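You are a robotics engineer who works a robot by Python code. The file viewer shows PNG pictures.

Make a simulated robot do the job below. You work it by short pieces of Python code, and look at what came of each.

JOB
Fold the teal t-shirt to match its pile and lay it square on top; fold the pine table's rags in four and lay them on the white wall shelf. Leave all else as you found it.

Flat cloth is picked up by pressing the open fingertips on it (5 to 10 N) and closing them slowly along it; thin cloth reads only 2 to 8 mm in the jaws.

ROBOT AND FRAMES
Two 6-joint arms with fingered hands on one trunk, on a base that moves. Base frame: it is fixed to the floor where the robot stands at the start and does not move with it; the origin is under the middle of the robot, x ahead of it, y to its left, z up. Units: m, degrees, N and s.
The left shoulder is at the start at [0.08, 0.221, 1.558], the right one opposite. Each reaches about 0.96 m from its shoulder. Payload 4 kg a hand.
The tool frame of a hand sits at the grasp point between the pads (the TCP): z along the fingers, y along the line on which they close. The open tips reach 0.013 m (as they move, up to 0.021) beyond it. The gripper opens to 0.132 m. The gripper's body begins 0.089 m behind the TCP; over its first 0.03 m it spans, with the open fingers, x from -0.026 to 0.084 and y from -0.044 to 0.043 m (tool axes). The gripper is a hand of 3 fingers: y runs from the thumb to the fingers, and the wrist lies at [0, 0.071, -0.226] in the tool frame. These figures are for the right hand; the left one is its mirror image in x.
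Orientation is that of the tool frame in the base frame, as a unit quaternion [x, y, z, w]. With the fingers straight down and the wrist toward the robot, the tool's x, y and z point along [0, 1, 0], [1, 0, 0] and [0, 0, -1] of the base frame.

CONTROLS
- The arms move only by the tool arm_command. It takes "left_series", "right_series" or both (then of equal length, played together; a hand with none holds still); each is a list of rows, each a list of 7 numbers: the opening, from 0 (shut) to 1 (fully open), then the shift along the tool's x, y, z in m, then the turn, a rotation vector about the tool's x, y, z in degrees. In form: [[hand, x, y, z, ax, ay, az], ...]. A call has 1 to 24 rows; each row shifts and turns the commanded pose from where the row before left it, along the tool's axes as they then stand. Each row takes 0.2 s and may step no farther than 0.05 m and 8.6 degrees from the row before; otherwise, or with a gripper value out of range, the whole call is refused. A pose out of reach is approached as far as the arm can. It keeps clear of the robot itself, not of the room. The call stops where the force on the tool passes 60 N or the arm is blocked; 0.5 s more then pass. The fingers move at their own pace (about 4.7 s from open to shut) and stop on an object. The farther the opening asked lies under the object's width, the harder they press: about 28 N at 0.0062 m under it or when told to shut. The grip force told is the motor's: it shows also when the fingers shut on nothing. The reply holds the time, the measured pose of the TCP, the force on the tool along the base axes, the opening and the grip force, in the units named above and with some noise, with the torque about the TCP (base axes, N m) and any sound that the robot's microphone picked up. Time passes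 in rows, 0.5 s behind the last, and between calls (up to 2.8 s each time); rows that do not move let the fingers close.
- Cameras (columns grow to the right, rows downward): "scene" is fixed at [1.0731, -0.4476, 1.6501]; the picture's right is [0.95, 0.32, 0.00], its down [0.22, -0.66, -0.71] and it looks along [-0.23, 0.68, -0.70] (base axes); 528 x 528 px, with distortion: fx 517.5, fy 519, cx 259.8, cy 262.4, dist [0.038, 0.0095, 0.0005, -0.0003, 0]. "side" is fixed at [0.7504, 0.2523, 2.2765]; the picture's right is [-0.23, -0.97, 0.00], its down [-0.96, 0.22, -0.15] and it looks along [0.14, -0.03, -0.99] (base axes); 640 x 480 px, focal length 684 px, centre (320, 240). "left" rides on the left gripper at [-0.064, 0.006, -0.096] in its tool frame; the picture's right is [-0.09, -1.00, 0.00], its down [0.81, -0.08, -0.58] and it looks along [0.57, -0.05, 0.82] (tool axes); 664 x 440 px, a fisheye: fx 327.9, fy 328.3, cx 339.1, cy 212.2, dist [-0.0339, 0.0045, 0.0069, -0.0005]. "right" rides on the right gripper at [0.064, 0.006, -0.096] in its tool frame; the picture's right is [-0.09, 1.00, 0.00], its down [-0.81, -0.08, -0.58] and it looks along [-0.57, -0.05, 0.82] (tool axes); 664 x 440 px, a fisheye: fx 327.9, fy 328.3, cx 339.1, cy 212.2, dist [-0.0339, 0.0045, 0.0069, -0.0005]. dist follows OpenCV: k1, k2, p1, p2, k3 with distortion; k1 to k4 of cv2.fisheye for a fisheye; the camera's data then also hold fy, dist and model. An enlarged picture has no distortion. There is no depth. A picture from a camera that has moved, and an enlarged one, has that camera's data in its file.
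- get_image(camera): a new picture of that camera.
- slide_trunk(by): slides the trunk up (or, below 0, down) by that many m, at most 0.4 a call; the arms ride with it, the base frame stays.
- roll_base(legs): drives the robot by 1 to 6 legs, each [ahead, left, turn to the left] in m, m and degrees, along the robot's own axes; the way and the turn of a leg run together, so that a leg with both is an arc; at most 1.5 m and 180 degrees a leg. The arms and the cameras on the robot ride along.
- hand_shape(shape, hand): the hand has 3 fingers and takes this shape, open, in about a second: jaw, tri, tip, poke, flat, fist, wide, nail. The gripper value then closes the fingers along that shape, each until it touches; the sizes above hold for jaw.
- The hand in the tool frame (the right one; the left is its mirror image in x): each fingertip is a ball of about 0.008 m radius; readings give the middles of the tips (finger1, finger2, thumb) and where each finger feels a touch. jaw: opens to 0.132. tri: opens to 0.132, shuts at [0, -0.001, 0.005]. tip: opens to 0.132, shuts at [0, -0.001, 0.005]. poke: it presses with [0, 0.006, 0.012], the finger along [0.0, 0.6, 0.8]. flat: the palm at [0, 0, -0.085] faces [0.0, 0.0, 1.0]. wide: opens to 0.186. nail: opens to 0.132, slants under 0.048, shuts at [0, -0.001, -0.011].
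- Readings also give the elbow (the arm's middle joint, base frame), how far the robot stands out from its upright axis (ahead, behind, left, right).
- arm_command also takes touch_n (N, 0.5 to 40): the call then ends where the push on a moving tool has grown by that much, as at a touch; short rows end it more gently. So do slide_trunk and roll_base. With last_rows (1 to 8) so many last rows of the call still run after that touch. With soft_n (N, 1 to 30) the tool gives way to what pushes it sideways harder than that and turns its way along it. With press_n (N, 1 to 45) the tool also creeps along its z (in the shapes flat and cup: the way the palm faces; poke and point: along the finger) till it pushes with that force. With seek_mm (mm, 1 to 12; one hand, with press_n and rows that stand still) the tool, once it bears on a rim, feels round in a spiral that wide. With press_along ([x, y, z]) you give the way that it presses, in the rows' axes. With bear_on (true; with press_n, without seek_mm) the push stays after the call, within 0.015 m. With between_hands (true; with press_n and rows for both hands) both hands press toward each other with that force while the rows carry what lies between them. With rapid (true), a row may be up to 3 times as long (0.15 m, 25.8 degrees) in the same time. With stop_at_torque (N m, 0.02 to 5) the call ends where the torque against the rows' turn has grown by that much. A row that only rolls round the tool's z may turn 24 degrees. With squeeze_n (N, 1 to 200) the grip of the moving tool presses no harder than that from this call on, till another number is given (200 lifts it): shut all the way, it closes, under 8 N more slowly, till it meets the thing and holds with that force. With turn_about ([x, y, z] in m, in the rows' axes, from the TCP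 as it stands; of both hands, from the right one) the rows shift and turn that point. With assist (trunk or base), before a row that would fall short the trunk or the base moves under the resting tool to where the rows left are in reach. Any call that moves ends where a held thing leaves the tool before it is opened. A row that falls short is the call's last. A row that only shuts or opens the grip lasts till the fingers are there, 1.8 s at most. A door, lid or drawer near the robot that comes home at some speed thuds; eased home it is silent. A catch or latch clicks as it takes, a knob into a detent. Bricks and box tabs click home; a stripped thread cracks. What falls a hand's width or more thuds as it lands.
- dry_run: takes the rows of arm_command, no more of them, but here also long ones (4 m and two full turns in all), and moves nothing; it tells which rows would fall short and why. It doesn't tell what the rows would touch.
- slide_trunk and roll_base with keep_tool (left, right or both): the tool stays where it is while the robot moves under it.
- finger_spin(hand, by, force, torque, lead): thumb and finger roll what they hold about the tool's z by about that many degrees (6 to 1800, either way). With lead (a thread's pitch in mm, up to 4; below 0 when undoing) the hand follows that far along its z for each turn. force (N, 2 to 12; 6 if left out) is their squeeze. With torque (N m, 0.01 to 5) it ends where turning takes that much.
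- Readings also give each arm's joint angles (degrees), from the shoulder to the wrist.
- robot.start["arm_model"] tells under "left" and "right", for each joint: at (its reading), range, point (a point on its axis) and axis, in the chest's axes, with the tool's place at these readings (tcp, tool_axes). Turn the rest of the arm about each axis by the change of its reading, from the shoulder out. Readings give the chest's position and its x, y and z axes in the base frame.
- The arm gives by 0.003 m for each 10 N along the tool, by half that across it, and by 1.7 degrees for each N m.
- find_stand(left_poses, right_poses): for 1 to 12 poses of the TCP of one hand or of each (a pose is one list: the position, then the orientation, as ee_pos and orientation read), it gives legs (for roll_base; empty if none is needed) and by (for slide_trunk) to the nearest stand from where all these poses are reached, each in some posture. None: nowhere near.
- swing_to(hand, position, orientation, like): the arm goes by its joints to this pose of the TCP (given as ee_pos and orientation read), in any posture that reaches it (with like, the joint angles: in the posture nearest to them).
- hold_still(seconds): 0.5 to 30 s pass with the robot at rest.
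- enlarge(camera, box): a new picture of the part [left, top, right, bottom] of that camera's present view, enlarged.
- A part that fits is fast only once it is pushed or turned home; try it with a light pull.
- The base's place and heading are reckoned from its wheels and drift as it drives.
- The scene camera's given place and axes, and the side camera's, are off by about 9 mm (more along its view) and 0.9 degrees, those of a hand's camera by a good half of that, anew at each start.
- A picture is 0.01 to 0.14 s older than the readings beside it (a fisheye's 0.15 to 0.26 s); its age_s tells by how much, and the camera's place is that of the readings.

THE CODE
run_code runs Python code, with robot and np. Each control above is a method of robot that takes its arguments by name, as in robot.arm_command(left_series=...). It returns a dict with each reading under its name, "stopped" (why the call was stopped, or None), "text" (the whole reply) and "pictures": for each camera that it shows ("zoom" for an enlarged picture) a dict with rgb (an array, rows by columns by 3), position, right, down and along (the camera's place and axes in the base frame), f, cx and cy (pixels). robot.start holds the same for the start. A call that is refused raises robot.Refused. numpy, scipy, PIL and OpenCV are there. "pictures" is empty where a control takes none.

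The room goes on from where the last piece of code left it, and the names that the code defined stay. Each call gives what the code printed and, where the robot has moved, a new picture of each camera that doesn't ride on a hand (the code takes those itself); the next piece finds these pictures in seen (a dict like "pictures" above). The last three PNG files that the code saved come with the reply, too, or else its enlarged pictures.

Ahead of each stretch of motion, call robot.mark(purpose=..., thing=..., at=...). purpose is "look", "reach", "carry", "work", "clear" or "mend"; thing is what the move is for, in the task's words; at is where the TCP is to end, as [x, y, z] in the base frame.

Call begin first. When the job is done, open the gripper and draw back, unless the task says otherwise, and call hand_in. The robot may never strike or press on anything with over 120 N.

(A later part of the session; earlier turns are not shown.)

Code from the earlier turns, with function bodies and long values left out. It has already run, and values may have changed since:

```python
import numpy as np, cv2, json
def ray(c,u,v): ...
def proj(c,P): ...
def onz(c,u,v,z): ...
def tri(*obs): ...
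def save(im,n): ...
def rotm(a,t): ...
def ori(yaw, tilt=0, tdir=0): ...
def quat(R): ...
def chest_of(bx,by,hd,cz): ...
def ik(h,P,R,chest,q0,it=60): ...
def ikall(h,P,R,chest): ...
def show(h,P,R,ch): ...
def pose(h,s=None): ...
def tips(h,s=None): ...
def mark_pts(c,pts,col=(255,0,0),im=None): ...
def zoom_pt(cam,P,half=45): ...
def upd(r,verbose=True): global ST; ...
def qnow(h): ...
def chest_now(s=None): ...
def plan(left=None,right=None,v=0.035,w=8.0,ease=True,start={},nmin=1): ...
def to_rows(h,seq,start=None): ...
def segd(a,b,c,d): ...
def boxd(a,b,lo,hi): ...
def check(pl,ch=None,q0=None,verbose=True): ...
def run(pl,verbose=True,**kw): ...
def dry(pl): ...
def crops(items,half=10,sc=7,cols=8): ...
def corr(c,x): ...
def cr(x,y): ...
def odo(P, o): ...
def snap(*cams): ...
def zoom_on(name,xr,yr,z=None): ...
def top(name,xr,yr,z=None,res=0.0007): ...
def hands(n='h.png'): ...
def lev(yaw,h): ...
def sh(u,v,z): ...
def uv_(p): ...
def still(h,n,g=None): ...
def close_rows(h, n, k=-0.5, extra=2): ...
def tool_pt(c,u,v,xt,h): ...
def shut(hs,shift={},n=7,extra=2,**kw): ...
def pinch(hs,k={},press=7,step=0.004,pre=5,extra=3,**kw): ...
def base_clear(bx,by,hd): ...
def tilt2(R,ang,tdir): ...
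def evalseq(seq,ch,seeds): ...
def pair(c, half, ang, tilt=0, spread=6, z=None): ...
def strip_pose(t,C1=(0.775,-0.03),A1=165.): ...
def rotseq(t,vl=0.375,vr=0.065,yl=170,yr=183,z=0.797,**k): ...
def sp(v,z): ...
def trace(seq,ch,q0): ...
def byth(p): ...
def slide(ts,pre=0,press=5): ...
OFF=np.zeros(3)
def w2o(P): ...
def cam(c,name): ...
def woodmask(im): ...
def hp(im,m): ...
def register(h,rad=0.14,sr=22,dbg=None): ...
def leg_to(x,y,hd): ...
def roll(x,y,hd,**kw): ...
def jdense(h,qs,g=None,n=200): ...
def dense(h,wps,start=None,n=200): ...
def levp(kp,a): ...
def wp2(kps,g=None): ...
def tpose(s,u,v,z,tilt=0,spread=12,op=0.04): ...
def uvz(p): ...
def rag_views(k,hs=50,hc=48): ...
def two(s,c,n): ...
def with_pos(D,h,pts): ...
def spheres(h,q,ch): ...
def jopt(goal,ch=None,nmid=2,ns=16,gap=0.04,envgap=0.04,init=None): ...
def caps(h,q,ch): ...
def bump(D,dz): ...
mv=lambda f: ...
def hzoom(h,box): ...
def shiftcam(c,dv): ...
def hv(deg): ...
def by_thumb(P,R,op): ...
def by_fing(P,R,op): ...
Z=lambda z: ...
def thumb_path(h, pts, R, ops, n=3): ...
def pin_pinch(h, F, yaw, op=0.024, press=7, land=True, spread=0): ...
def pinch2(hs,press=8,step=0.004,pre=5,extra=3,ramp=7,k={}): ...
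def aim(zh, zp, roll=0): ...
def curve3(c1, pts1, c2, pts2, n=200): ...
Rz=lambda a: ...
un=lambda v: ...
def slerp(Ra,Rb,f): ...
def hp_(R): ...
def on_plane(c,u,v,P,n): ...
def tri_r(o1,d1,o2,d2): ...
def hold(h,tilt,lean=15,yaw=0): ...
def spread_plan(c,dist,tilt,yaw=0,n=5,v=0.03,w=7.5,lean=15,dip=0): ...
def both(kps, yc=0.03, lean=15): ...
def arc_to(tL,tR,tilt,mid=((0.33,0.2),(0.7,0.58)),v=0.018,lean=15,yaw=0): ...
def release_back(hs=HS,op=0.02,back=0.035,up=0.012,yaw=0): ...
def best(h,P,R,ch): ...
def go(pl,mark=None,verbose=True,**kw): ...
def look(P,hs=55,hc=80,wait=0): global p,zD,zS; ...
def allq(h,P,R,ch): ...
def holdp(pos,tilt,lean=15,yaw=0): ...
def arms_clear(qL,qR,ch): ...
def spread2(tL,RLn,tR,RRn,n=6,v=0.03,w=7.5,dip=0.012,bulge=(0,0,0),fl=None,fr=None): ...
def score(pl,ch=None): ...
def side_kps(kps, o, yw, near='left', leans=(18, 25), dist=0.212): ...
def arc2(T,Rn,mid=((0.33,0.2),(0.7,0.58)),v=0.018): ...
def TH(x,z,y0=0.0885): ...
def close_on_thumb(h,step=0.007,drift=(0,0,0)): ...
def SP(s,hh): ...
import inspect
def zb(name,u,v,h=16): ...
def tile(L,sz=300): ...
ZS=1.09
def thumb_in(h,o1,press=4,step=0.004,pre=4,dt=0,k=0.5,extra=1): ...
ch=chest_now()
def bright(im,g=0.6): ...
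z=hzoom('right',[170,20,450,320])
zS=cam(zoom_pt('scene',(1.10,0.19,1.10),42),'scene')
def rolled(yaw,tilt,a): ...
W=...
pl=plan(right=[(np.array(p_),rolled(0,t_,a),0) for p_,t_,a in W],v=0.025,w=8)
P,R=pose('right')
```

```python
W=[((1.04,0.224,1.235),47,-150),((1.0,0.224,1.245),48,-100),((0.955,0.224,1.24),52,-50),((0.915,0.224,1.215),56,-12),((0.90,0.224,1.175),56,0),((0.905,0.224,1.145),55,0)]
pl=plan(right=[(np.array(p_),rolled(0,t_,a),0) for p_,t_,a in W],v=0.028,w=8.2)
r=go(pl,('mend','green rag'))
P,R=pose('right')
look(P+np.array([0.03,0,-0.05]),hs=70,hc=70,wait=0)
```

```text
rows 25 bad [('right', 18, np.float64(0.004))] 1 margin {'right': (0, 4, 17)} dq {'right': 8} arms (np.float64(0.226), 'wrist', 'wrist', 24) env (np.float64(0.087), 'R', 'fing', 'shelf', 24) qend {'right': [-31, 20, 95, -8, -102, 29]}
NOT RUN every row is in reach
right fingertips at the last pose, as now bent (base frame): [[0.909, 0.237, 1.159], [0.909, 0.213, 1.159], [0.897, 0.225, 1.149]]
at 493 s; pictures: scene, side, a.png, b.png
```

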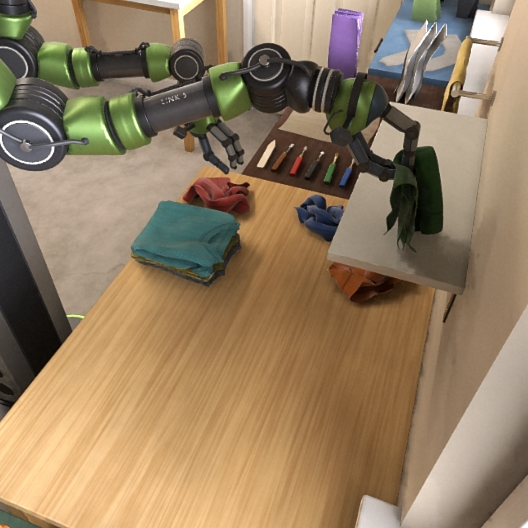

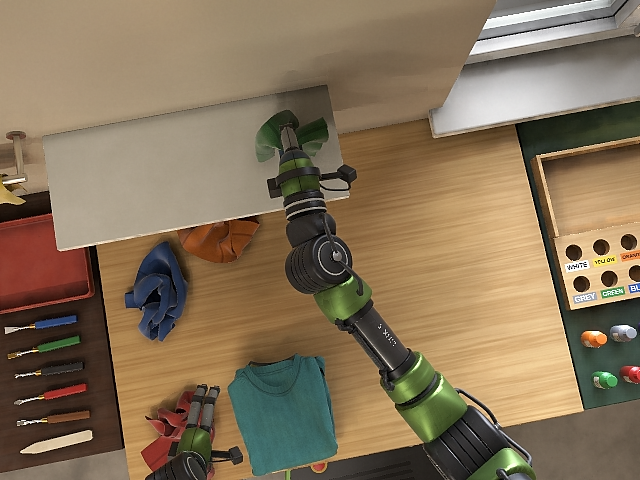

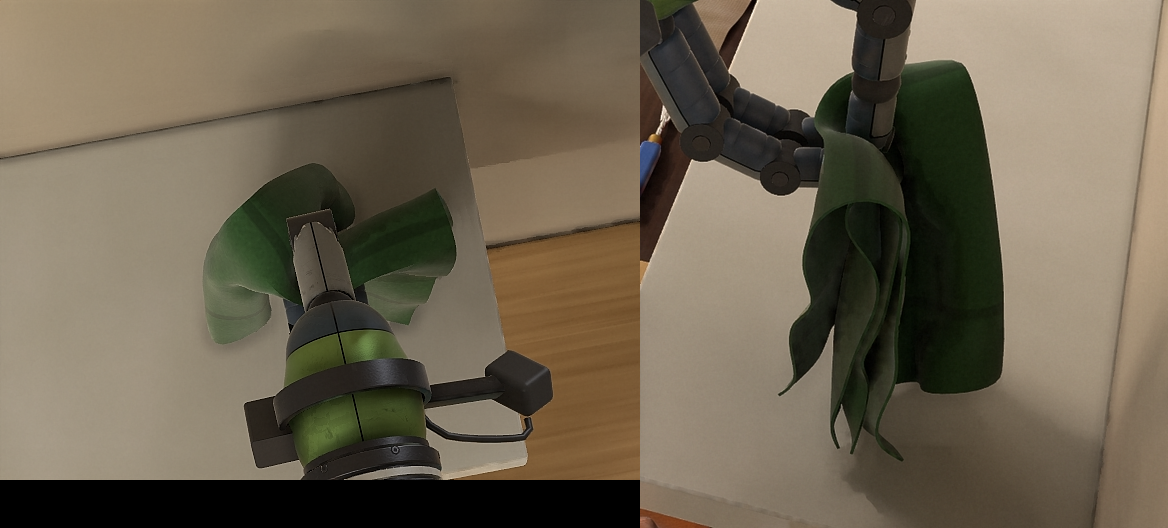

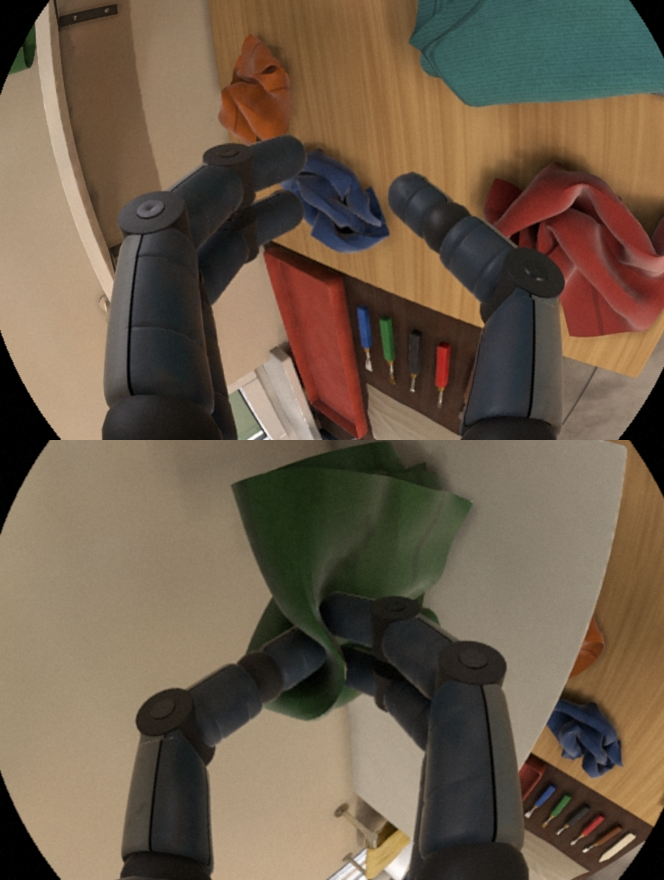

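```python
W=[((1.04,0.224,1.235),48,-150),((1.0,0.224,1.245),54,-100),((0.955,0.224,1.235),60,-50),((0.915,0.224,1.205),60,-12),((0.90,0.224,1.172),57,0),((0.905,0.224,1.145),54,0)]
pl=plan(right=[(np.array(p_),rolled(0,t_,a),0) for p_,t_,a in W],v=0.028,w=8.2)
r=go(pl,('mend','green rag'))
P,R=pose('right')
look(P+np.array([0.03,0,-0.05]),hs=70,hc=70,wait=0)
```

```text
rows 25 bad [] 0 margin {'right': (6, 4, 18)} dq {'right': 8} arms (np.float64(0.227), 'wrist', 'fore', 10) env (np.float64(0.086), 'R', 'fing', 'shelf', 24) qend {'right': [-31, 20, 95, -7, -103, 29]}
  >> ["right joints allow a turn about the tool's z of: [230.0, -110.0]"]
t 499.4 stopped None
  left [0.6913 0.47   0.9706] F [0.8, 2.0, -0.2] open 0.0281 ff 0.1 q [21.7, -18.8, 0.0, 112.9, 3.3, -90.1, -41.6]
  right [0.9045 0.2243 1.1445] F [1.3, 0.4, -1.9] open 0.0118 ff 28.3 q [-31.4, 19.8, 0.0, 95.8, -7.5, -103.1, 29.0]
  >> ["right joints allow a turn about the tool's z of: [130.0, -200.0]"]
at 500 s; pictures: scene, side, a.png, b.png
```

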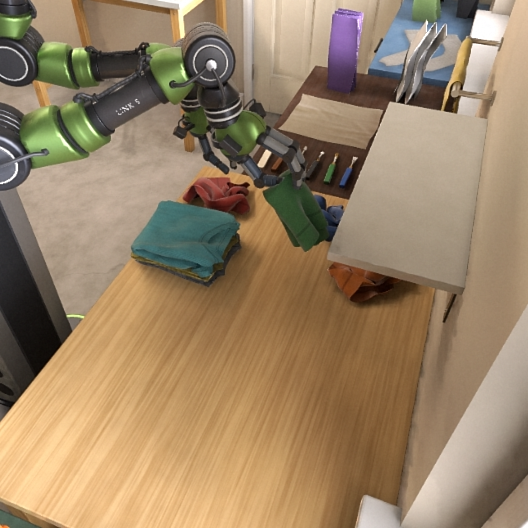

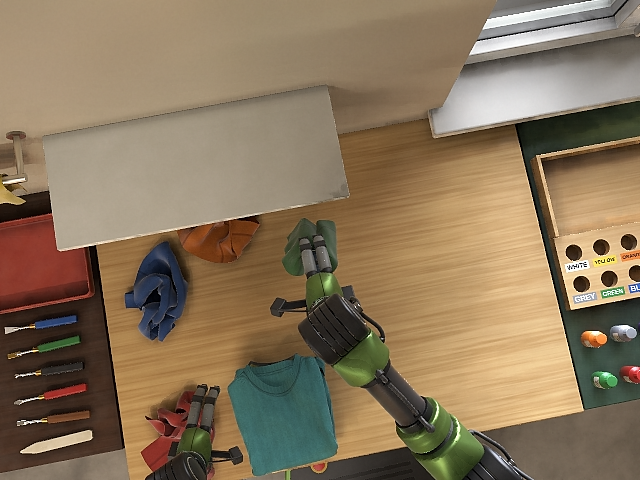

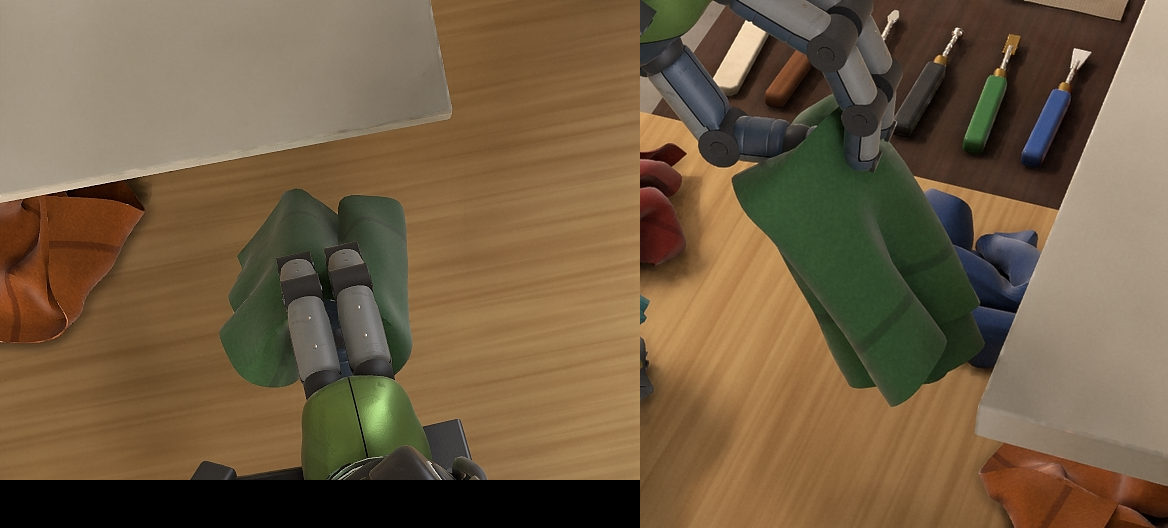

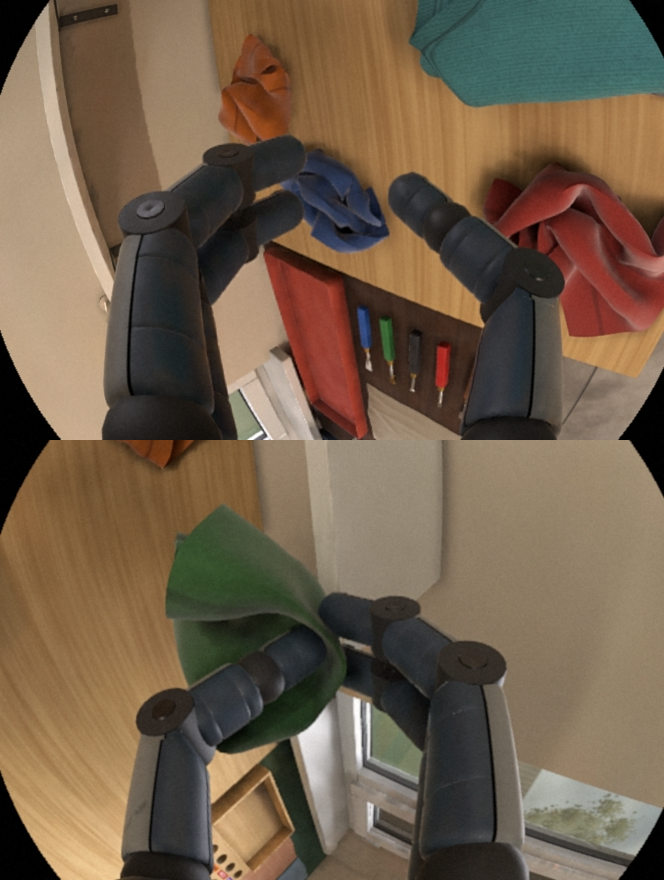

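```python
W=[((0.96,0.224,1.14),45),((1.005,0.224,1.137),39),((1.045,0.224,1.135),38)]
pl=plan(right=[(np.array(p_),ori(-1,t_,-1),0) for p_,t_ in W],v=0.016,w=5)
r=go(pl,('carry','green rag'))
P,R=pose('right')
look(P+np.array([-0.03,0,-0.04]),hs=70,hc=65,wait=0)
```

```text
rows 11 bad [] 0 margin {'right': (9, 4, 3)} dq {'right': 7} arms (np.float64(0.233), 'wrist', 'wrist', 0) env (np.float64(0.017), 'R', 'fing', 'shelf', 9) qend {'right': [-22, 54, 39, 1, -95, 23]}
t 502.7 stopped None
  left [0.6909 0.4699 0.9707] F [0.9, 1.9, -0.2] open 0.0281 ff 0.1 q [21.8, -19.0, 0.0, 113.1, 3.3, -90.1, -41.7]
  right [1.0455 0.2249 1.1347] F [1.2, -0.3, -1.0] open 0.0118 ff 28.1 q [-22.6, 53.0, 0.0, 42.0, 0.9, -96.7, 23.5]
  >> ["right joints allow a turn about the tool's z of: [150.0, -200.0]"]
at 503 s; pictures: scene, side, a.png, b.png
```

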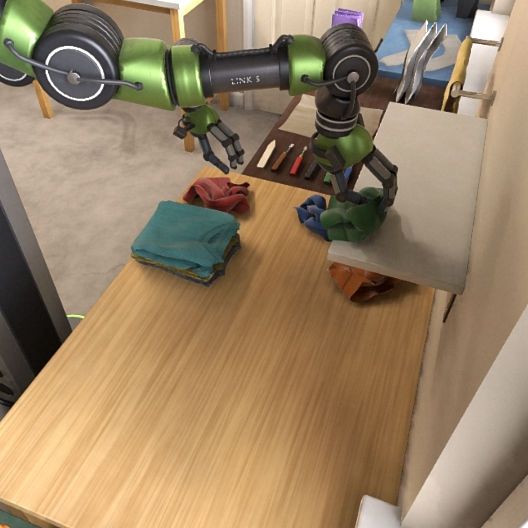

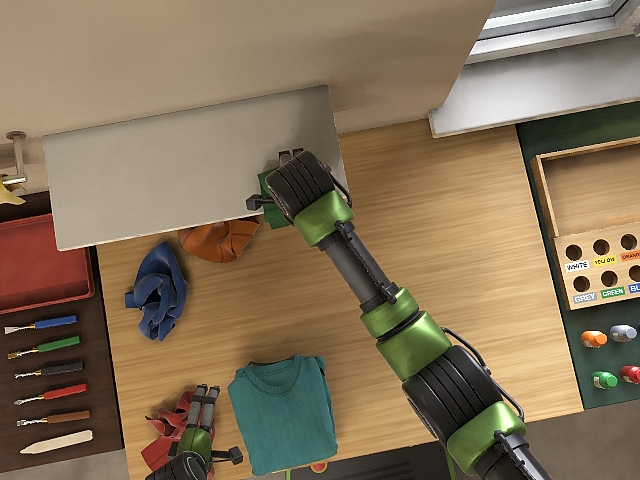

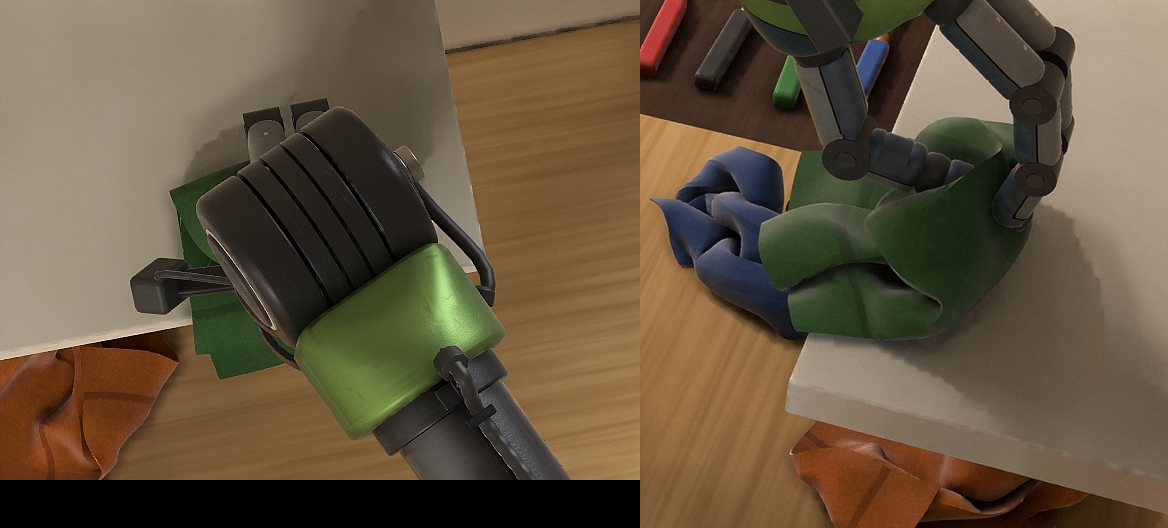

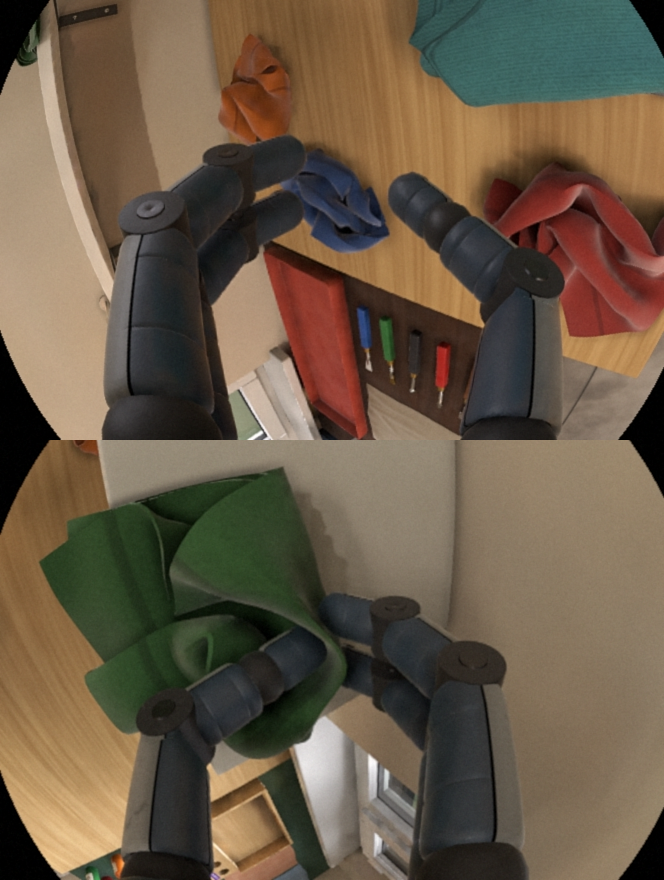

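```python
W=[((1.08,0.225,1.142),44),((1.112,0.226,1.142),51)]
pl=plan(right=[(np.array(p_),ori(-1,t_,-1),0) for p_,t_ in W],v=0.014,w=4)
r=go(pl,('carry','green rag'))
P,R=pose('right')
look(P+np.array([-0.04,0,-0.04]),hs=70,hc=60,wait=0)
```

```text
rows 6 bad [('right', 5, np.float64(0.002))] 1 margin {'right': (12, 2, 5)} dq {'right': 10} arms (np.float64(0.299), 'upper', 'upper', 0) env (np.float64(0.019), 'R', 'fing', 'shelf', 0) qend {'right': [-22, 65, 14, -4, -69, 24]}
NOT RUN every row is in reach
right fingertips at the last pose, as now bent (base frame): [[1.12, 0.238, 1.147], [1.119, 0.214, 1.146], [1.108, 0.226, 1.138]]
at 503 s; pictures: scene, side, a.png, b.png
```

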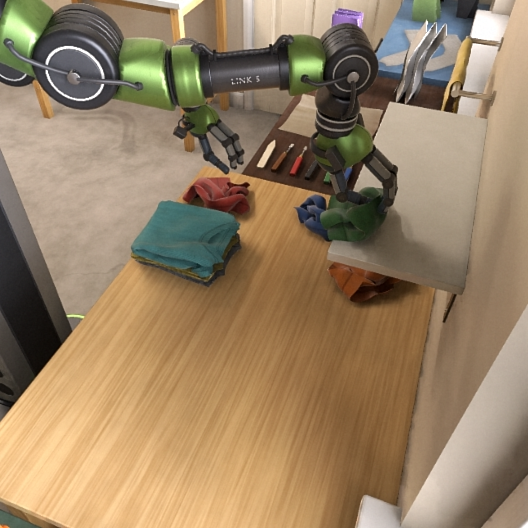

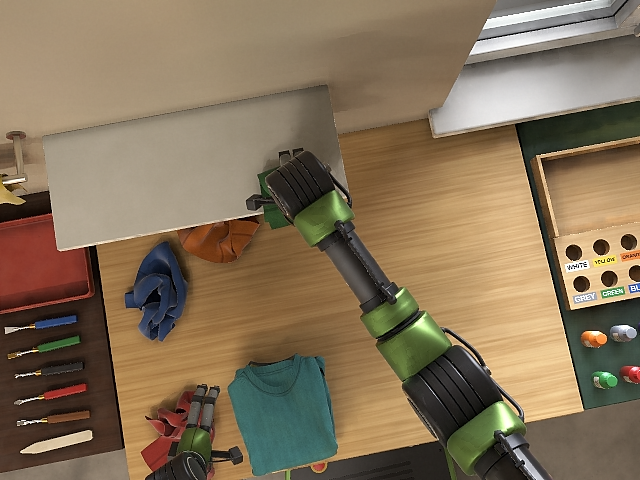

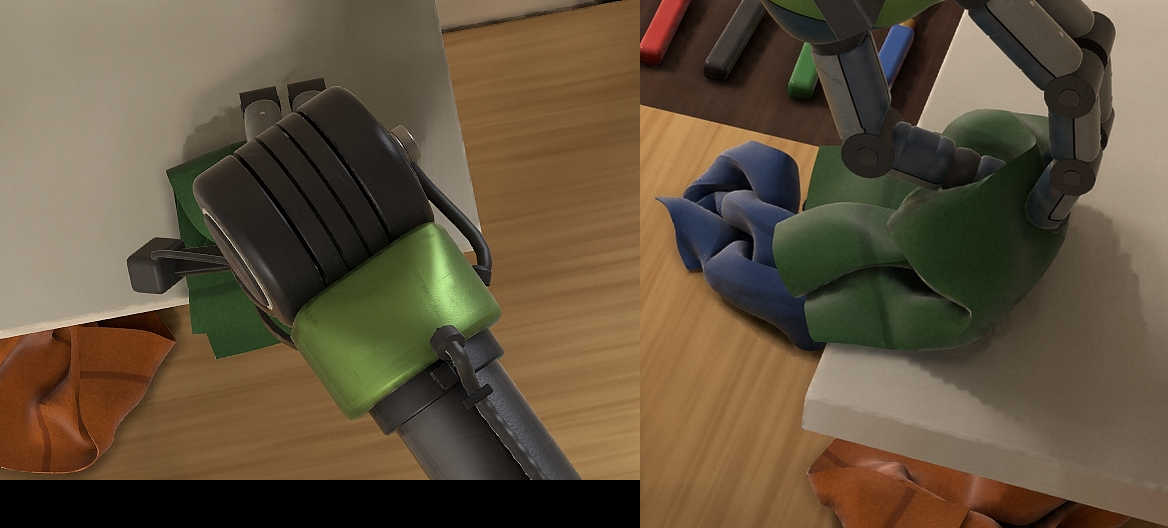

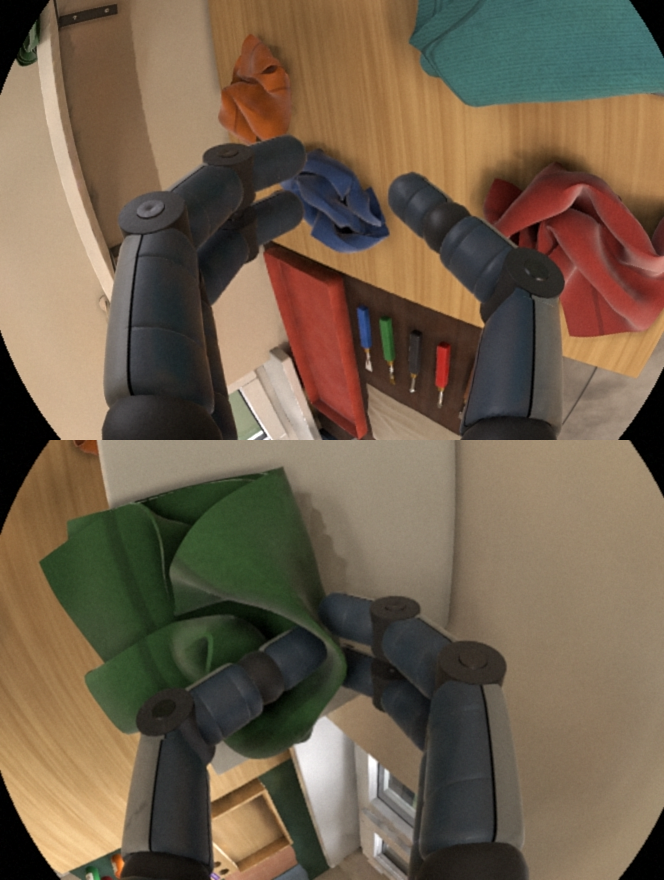

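```python
c=cam(robot.get_image(camera='scene')['pictures']['scene'],'scene')
z=cam(robot.enlarge(camera='scene',box=[0,150,260,410])['pictures']['zoom'],'scene');save(bright(z['rgb'],0.6),'a.png')
for uv in [(18,190),(50,280),(74,338)]:
    o,d=ray(c,*uv)
    print([np.round(o+d*(y-o[1])/d[1],3) for y in (0.19,0.27,0.33)])
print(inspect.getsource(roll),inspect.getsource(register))
print(robot.start['text'][:3000])
```

```text
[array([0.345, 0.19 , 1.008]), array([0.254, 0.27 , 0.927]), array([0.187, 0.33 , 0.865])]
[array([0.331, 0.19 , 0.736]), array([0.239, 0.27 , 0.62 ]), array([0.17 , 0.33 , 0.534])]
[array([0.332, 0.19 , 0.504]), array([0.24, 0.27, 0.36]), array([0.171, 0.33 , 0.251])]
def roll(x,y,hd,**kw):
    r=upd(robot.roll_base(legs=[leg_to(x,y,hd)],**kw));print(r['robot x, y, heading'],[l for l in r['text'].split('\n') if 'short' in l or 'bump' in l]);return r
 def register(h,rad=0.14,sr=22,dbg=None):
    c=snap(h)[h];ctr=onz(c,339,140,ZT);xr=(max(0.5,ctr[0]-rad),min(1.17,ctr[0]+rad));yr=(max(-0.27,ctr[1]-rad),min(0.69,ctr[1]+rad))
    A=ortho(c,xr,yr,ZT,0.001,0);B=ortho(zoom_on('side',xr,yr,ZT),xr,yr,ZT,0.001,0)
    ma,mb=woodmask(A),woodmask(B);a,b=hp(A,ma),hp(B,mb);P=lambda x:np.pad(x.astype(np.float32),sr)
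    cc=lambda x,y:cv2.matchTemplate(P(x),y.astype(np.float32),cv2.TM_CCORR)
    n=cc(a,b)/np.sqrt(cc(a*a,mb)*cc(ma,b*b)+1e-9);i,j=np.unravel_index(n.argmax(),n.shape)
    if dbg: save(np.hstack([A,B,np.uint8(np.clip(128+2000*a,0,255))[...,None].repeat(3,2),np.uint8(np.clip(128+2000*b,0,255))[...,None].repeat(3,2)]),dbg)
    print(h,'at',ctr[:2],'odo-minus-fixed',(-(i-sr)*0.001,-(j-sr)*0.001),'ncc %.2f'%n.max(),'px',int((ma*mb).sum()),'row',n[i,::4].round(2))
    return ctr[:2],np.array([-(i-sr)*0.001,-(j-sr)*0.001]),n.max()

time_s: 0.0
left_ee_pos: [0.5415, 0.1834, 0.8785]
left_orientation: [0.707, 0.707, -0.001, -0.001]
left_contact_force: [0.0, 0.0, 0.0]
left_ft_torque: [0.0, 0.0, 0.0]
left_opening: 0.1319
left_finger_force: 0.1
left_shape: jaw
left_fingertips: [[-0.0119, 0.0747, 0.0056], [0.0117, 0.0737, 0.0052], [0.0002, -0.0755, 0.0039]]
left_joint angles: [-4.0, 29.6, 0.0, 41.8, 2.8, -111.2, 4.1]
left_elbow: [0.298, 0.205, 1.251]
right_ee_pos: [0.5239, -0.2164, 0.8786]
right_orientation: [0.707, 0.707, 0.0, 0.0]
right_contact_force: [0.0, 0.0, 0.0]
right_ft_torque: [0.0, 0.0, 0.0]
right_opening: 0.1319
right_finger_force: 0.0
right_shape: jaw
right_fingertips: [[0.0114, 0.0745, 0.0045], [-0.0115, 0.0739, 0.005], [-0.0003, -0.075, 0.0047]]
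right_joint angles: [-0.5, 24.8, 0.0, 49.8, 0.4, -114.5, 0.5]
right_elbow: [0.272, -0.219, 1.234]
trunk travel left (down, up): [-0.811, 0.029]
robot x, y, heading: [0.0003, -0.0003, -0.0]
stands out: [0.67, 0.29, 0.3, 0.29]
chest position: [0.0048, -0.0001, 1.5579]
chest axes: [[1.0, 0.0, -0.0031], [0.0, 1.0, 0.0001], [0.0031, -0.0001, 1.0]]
at 503 s; pictures: a.png
```

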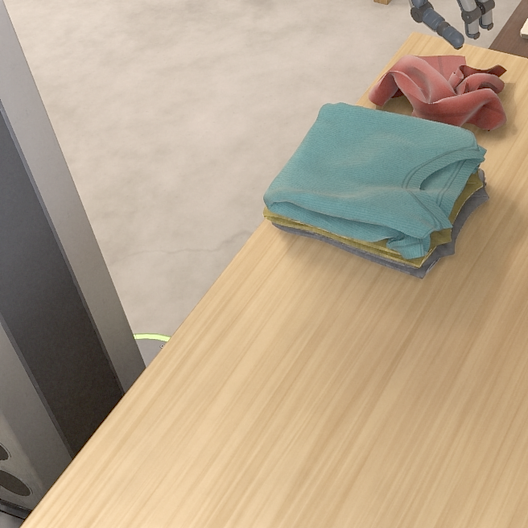

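```python
robot.mark(purpose='carry',thing='green rag',at=[1.118,0.225,1.135])
r=upd(robot.roll_base(legs=[[0.073,0,0]]))
print(r['robot x, y, heading'])
P,R=pose('right')
look(P+np.array([-0.04,0,-0.04]),hs=70,hc=60,wait=0)
```

```text
t 505.5 stopped None
  left [0.7598 0.4693 0.9718] F [1.0, 1.6, -1.5] open 0.0281 ff 0.0 q [21.8, -19.1, 0.0, 113.2, 3.4, -90.1, -41.7]
  right [1.1141 0.2243 1.1362] F [1.2, -0.1, -1.4] open 0.0118 ff 27.5 q [-22.6, 52.7, 0.0, 42.5, 0.9, -96.9, 23.5]
[0.3351, 0.1857, -0.2]
at 507 s; pictures: scene, side, a.png, b.png
```

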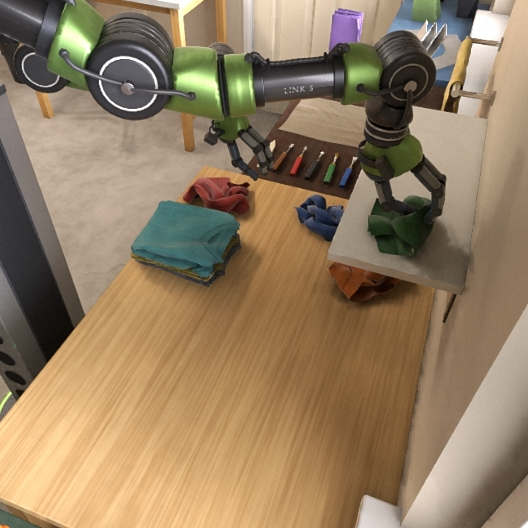

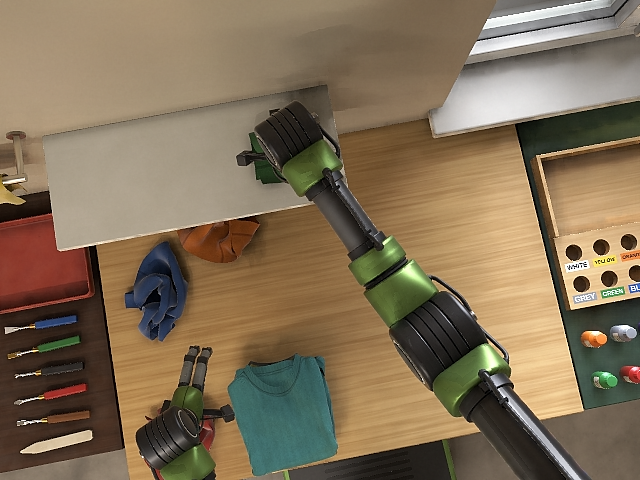

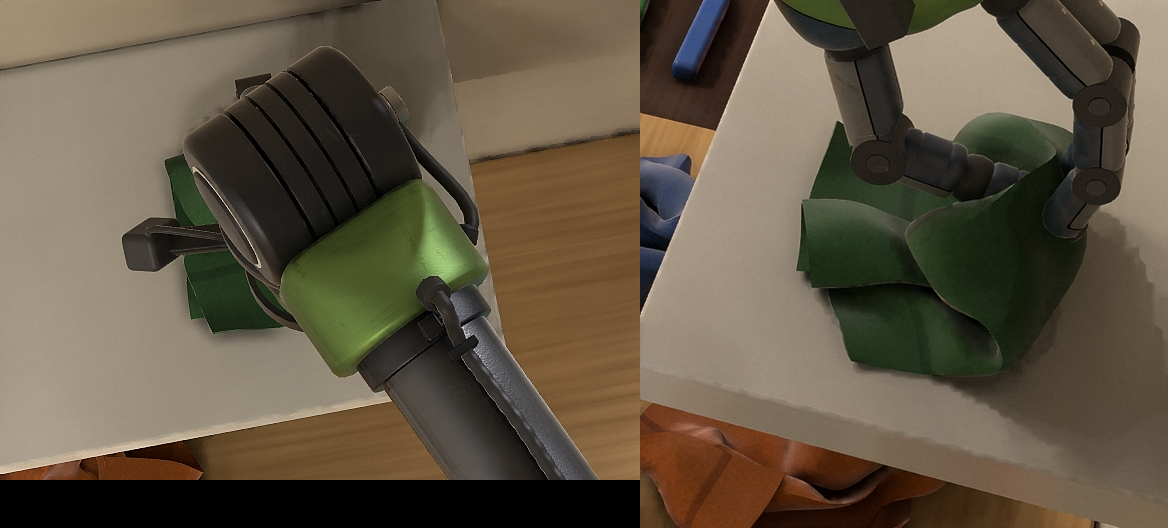

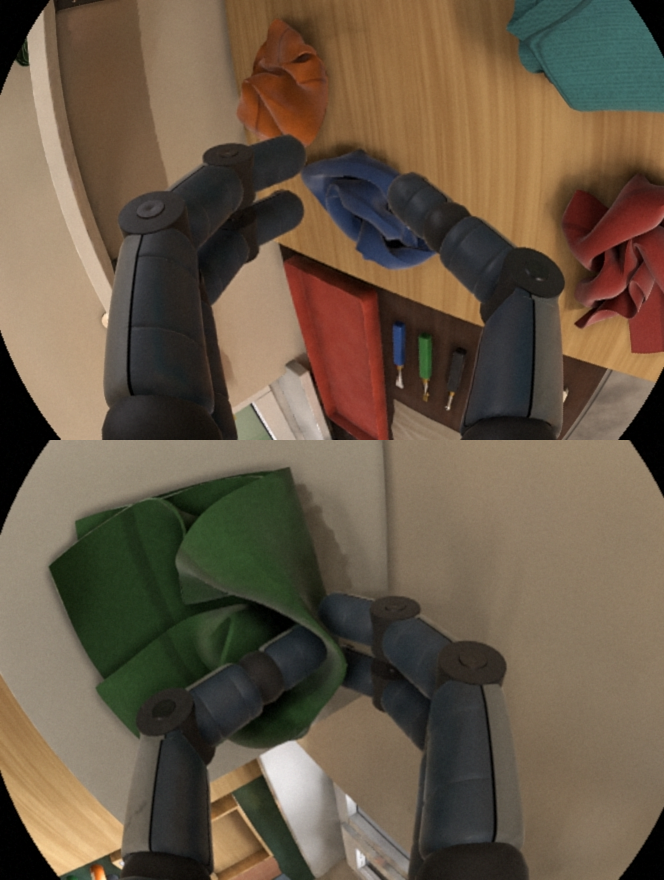

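```python
R1=ori(-1,33,-1);P1=np.array([1.114,0.2243,1.124]);t1=P1+R1@np.array([0,-0.007,0.002])
seq=[(np.array([1.114,0.2243,1.131]),ori(-1,36,-1),0),(P1,R1,0),(P1,R1,0)]
for o in [0.010,0.016,0.022,0.028,0.034,0.038,0.038]:
    R=ori(-1,33+7*o/0.038,-1)
    seq.append((by_thumb(t1,R,o-0.006),R,o/0.132))
r=go({'right':seq},('clear','green rag'))
P,R=pose('right');print(tips('right'))
look(np.array([1.09,0.22,1.10]),hs=70,hc=60,wait=0.5)
```

```text
rows 10 bad [] 0 margin {'right': (18, 2, 1)} dq {'right': 14} arms (np.float64(0.299), 'upper', 'upper', 0) env (np.float64(0.008), 'R', 'fing', 'shelf', 1) qend {'right': [-22, 55, 37, 0, -92, 23]}
t 513.2 stopped None
  left [0.7618 0.4693 0.9707] F [0.3, 1.1, -0.9] open 0.0281 ff 0.0 q [21.7, -19.0, 0.0, 113.1, 3.3, -90.1, -41.7]
  right [1.1281 0.2244 1.136 ] F [1.1, 0.0, -0.4] open 0.0365 ff 0.2 q [-22.5, 54.1, 0.0, 39.6, 0.1, -93.6, 23.3]
  >> ["right joints allow a turn about the tool's z of: [140.0, -200.0]"]
[[1.1534 0.2352 1.1482]
 [1.1521 0.2119 1.1485]
 [1.1086 0.2247 1.1155]]
at 514 s; pictures: scene, side, a.png, b.png
```

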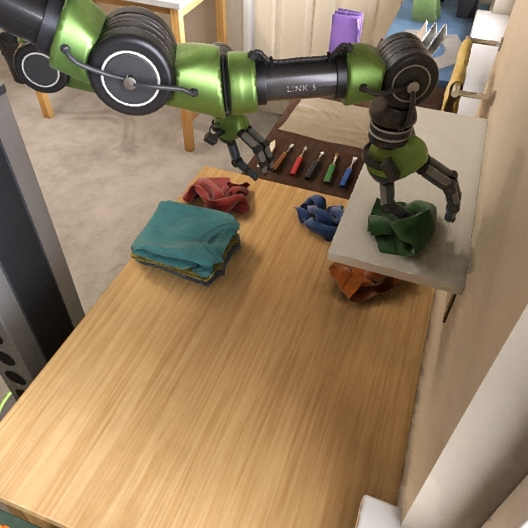

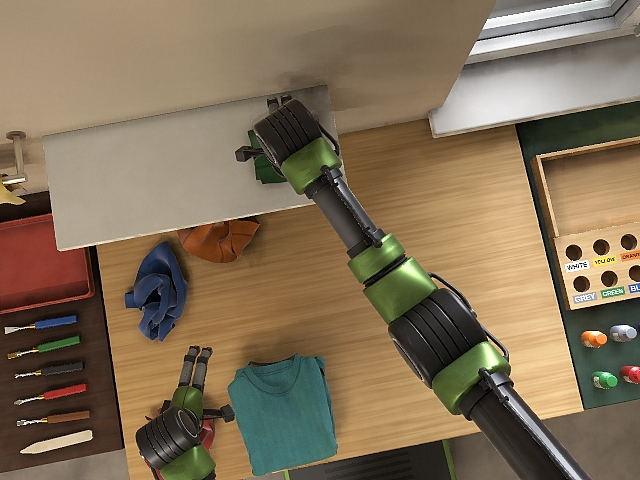

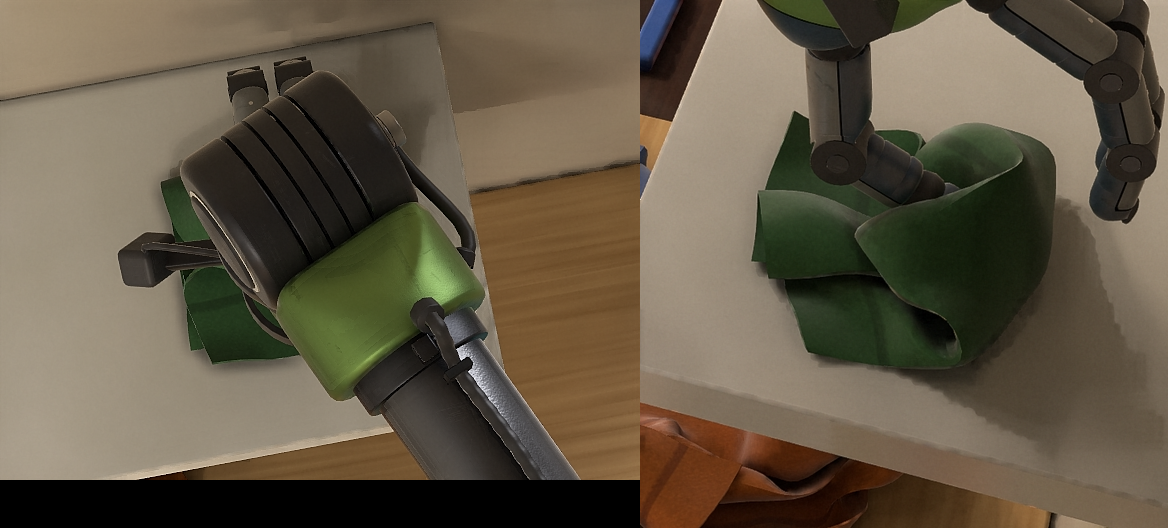

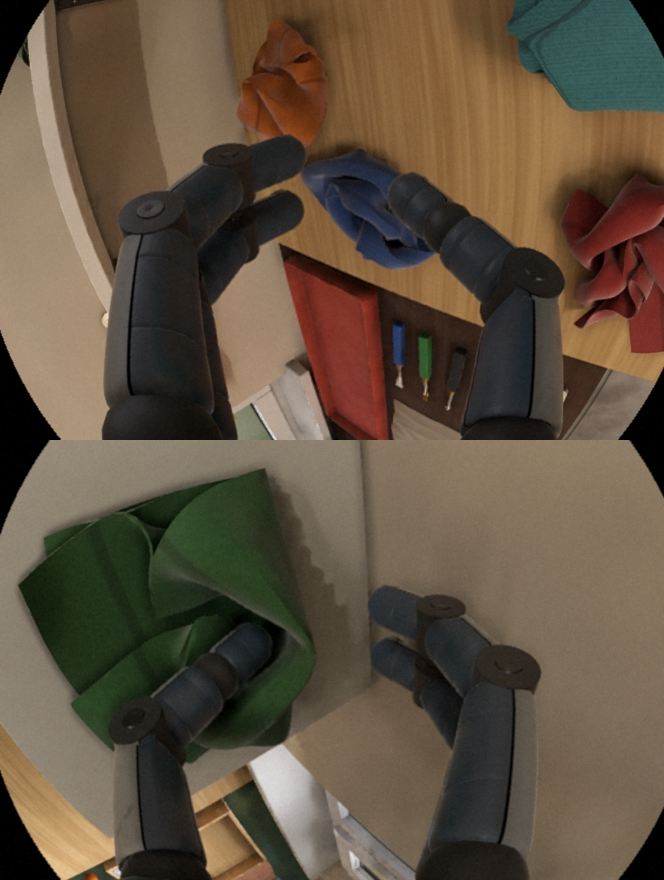

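```python
print(OFF)
rl=register('left')
zS=cam(zoom_pt('scene',(1.085,0.22,1.11),48),'scene');save(bright(zS['rgb'],0.6),'a.png')
zR=hzoom('right',[0,10,340,350]);save(bright(zR['rgb'],0.6),'b.png')
zD=cam(zoom_pt('side',(1.085,0.24,1.11),48),'side');save(bright(zD['rgb'],0.6),'c.png')
print(proj(zS,tips('right')),proj(zR,tips('right')))
```

```text
[0.002 0.001 0.   ]
left at [0.9673 0.4865] odo-minus-fixed (np.float64(0.001), np.float64(-0.001)) ncc 0.85 px 25889 row [0.66 0.68 0.69 0.7  0.72 0.82 0.84 0.76 0.73 0.72 0.71 0.68]
[[535.9138 169.9325]
 [524.5366 218.8981]
 [344.5349 245.1867]] [[354.5354 307.5656]
 [353.966  332.9596]
 [285.9282 327.3444]]
at 514 s; pictures: a.png, b.png, c.png
```

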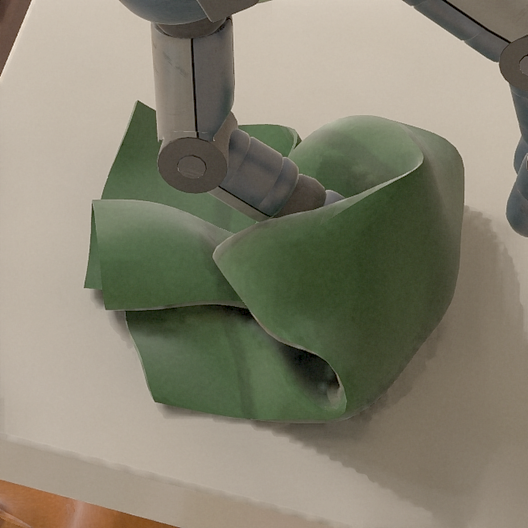

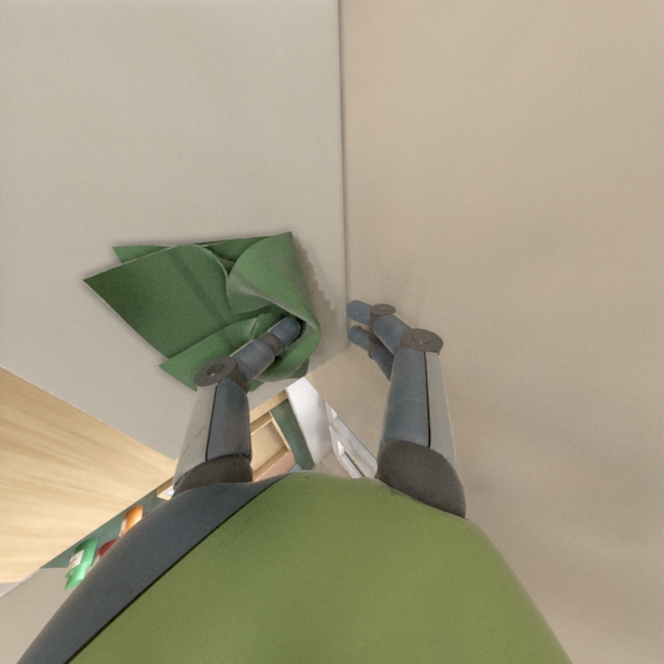

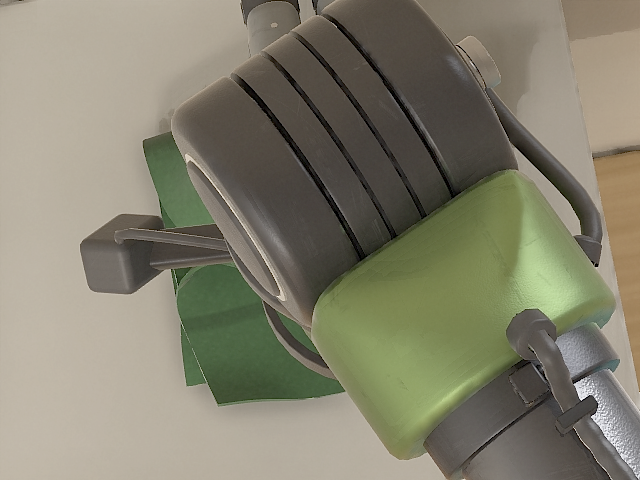

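```python
for n,uv,zs in [('Rlobe corner',(213,257),(0.03,0.04,0.05)),('R hinge',(345,405),(0.006,)),('trail R low',(155,402),(0.003,)),('rolled corner',(106,308),(0.012,0.02)),('roll top',(93,201),(0.02,0.03)),('roll base',(85,288),(0.004,)),('trail L',(137,100),(0.008,)),('cowl base',(450,300),(0.005,)),('rim mid',(422,160),(0.04,0.05)),('Llobe top',(355,115),(0.03,0.04))]:
    print(n,[np.round(onz(zS,*uv,ZS+z),3) for z in zs])
for n,uv,zs in [('L hinge',(291,232),(0.006,)),('L lobe corner',(232,312),(0.025,0.035)),('trail L',(83,280),(0.008,)),('trail L2',(112,247),(0.003,)),('roll',(160,367),(0.02,0.03)),('rim mid',(315,335),(0.04,0.05))]:
    print(n,[np.round(onz(zR,*uv,ZS+z),3) for z in zs])
print(tri((zS,93,201),(zR,160,367)),tri((zS,137,100),(zR,83,280)),tri((zS,422,160),(zR,315,335)))
ch=chest_now();print(ch[0])
for t_,y_,tl in [((1.115,0.2,1.122),-15,42),((1.125,0.175,1.12),-30,45),((1.14,0.16,1.115),-30,48),((1.14,0.16,1.115),-45,50),((1.14,0.16,1.115),0,50),((1.14,0.27,1.115),30,45),((1.14,0.27,1.115),45,40)]:
    R=ori(y_,tl,y_);P_=by_thumb(t_,R,0.036);q,e=ik('right',P_,R,ch,qnow('right'));print(t_,y_,tl,np.round(q).astype(int),round(e,3),'fing',np.round(P_+R@np.array([0,0.027,0.005]),3))
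```

```text
Rlobe corner [array([1.073, 0.201, 1.12 ]), array([1.073, 0.189, 1.13 ]), array([1.073, 0.177, 1.14 ])]
R hinge [array([1.119, 0.179, 1.096])]
trail R low [array([1.067, 0.165, 1.093])]
rolled corner [array([1.047, 0.19 , 1.102]), array([1.048, 0.181, 1.11 ])]
roll top [array([1.035, 0.226, 1.11 ]), array([1.036, 0.214, 1.12 ])]
roll base [array([1.039, 0.206, 1.094])]
trail L [array([1.039, 0.295, 1.098])]
cowl base [array([1.143, 0.235, 1.095])]
rim mid [array([1.124, 0.253, 1.13 ]), array([1.123, 0.239, 1.14 ])]
Llobe top [array([1.104, 0.281, 1.12 ]), array([1.103, 0.267, 1.13 ])]
L hinge [array([1.141, 0.286, 1.096])]
L lobe corner [array([1.08 , 0.251, 1.115]), array([1.079, 0.255, 1.125])]
trail L [array([1.035, 0.28 , 1.098])]
trail L2 [array([1.05 , 0.29 , 1.093])]
roll [array([1.035, 0.233, 1.11 ]), array([1.039, 0.238, 1.12 ])]
rim mid [array([1.125, 0.215, 1.13 ]), array([1.12 , 0.224, 1.14 ])]
(array([1.0344, 0.2311, 1.1064]), [0.0008, 0.0008]) (array([1.039 , 0.2808, 1.1088]), [0.0004, 0.0004]) (array([1.1197, 0.2287, 1.1466]), [0.0031, 0.0031])
[0.3393 0.1921 1.5613]
(1.115, 0.2, 1.122) -15 42 [-22  54  39  -1 -92  37] 0.0 fing [1.154 0.189 1.157]
(1.125, 0.175, 1.12) -30 45 [-22  57  32  -4 -86  52] 0.0 fing [1.159 0.156 1.157]
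(1.14, 0.16, 1.115) -30 48 [-21  59  28  -6 -82  51] 0.0 fing [1.172 0.142 1.154]
(1.14, 0.16, 1.115) -45 50 [-23  59  27  -9 -82  68] 0.014 fing [1.165 0.135 1.156]
(1.14, 0.16, 1.115) 0 50 [-17  46  51  -3 -88  17] 0.0 fing [1.175 0.16  1.156]
(1.14, 0.27, 1.115) 30 45 [-22  64  17   1 -77  -9] 0.005 fing [1.174 0.289 1.152]
(1.14, 0.27, 1.115) 45 40 [-20  63  22   0 -85 -25] 0.028 fing [1.17  0.3   1.149]
at 514 s; pictures: none, as the robot has not moved
```

```python
op=0.034
W=[((1.103,0.218,1.118),ori(-22,46,-3)),((1.095,0.209,1.119),ori(-45,53,-5))]
pl=plan(right=[(by_thumb(t,R,op),R,op) for t,R in W],v=0.012,w=6)
r=go(pl,('mend','green rag'))
print(tips('right'))
look(np.array([1.09,0.21,1.11]),hs=55,hc=48,wait=0)
zR=hzoom('right',[180,40,480,340]);save(bright(zR['rgb'],0.6),'c.png')
```

```text
rows 10 bad [] 0 margin {'right': (23, 4, 0)} dq {'right': 5} arms (np.float64(0.299), 'upper', 'upper', 0) env (np.float64(0.018), 'R', 'fing', 'shelf', 0) qend {'right': [-19, 32, 74, 15, -78, 53]}
t 516.0 stopped None
  left [0.7618 0.4691 0.9708] F [0.1, 1.0, -1.0] open 0.0281 ff 0.0 q [21.7, -19.0, 0.0, 113.1, 3.3, -90.1, -41.7]
  right [1.1018 0.1914 1.1378] F [1.5, 0.3, -1.2] open 0.0338 ff 0.1 q [-19.6, 31.3, 0.0, 74.8, 14.4, -78.4, 53.2]
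  >> ["right joints allow a turn about the tool's z of: [90.0, -240.0]"]
[[1.1223 0.1825 1.156 ]
 [1.1113 0.1649 1.1446]
 [1.0945 0.209  1.1193]]
at 516 s; pictures: scene, side, a.png, b.png, c.png
```

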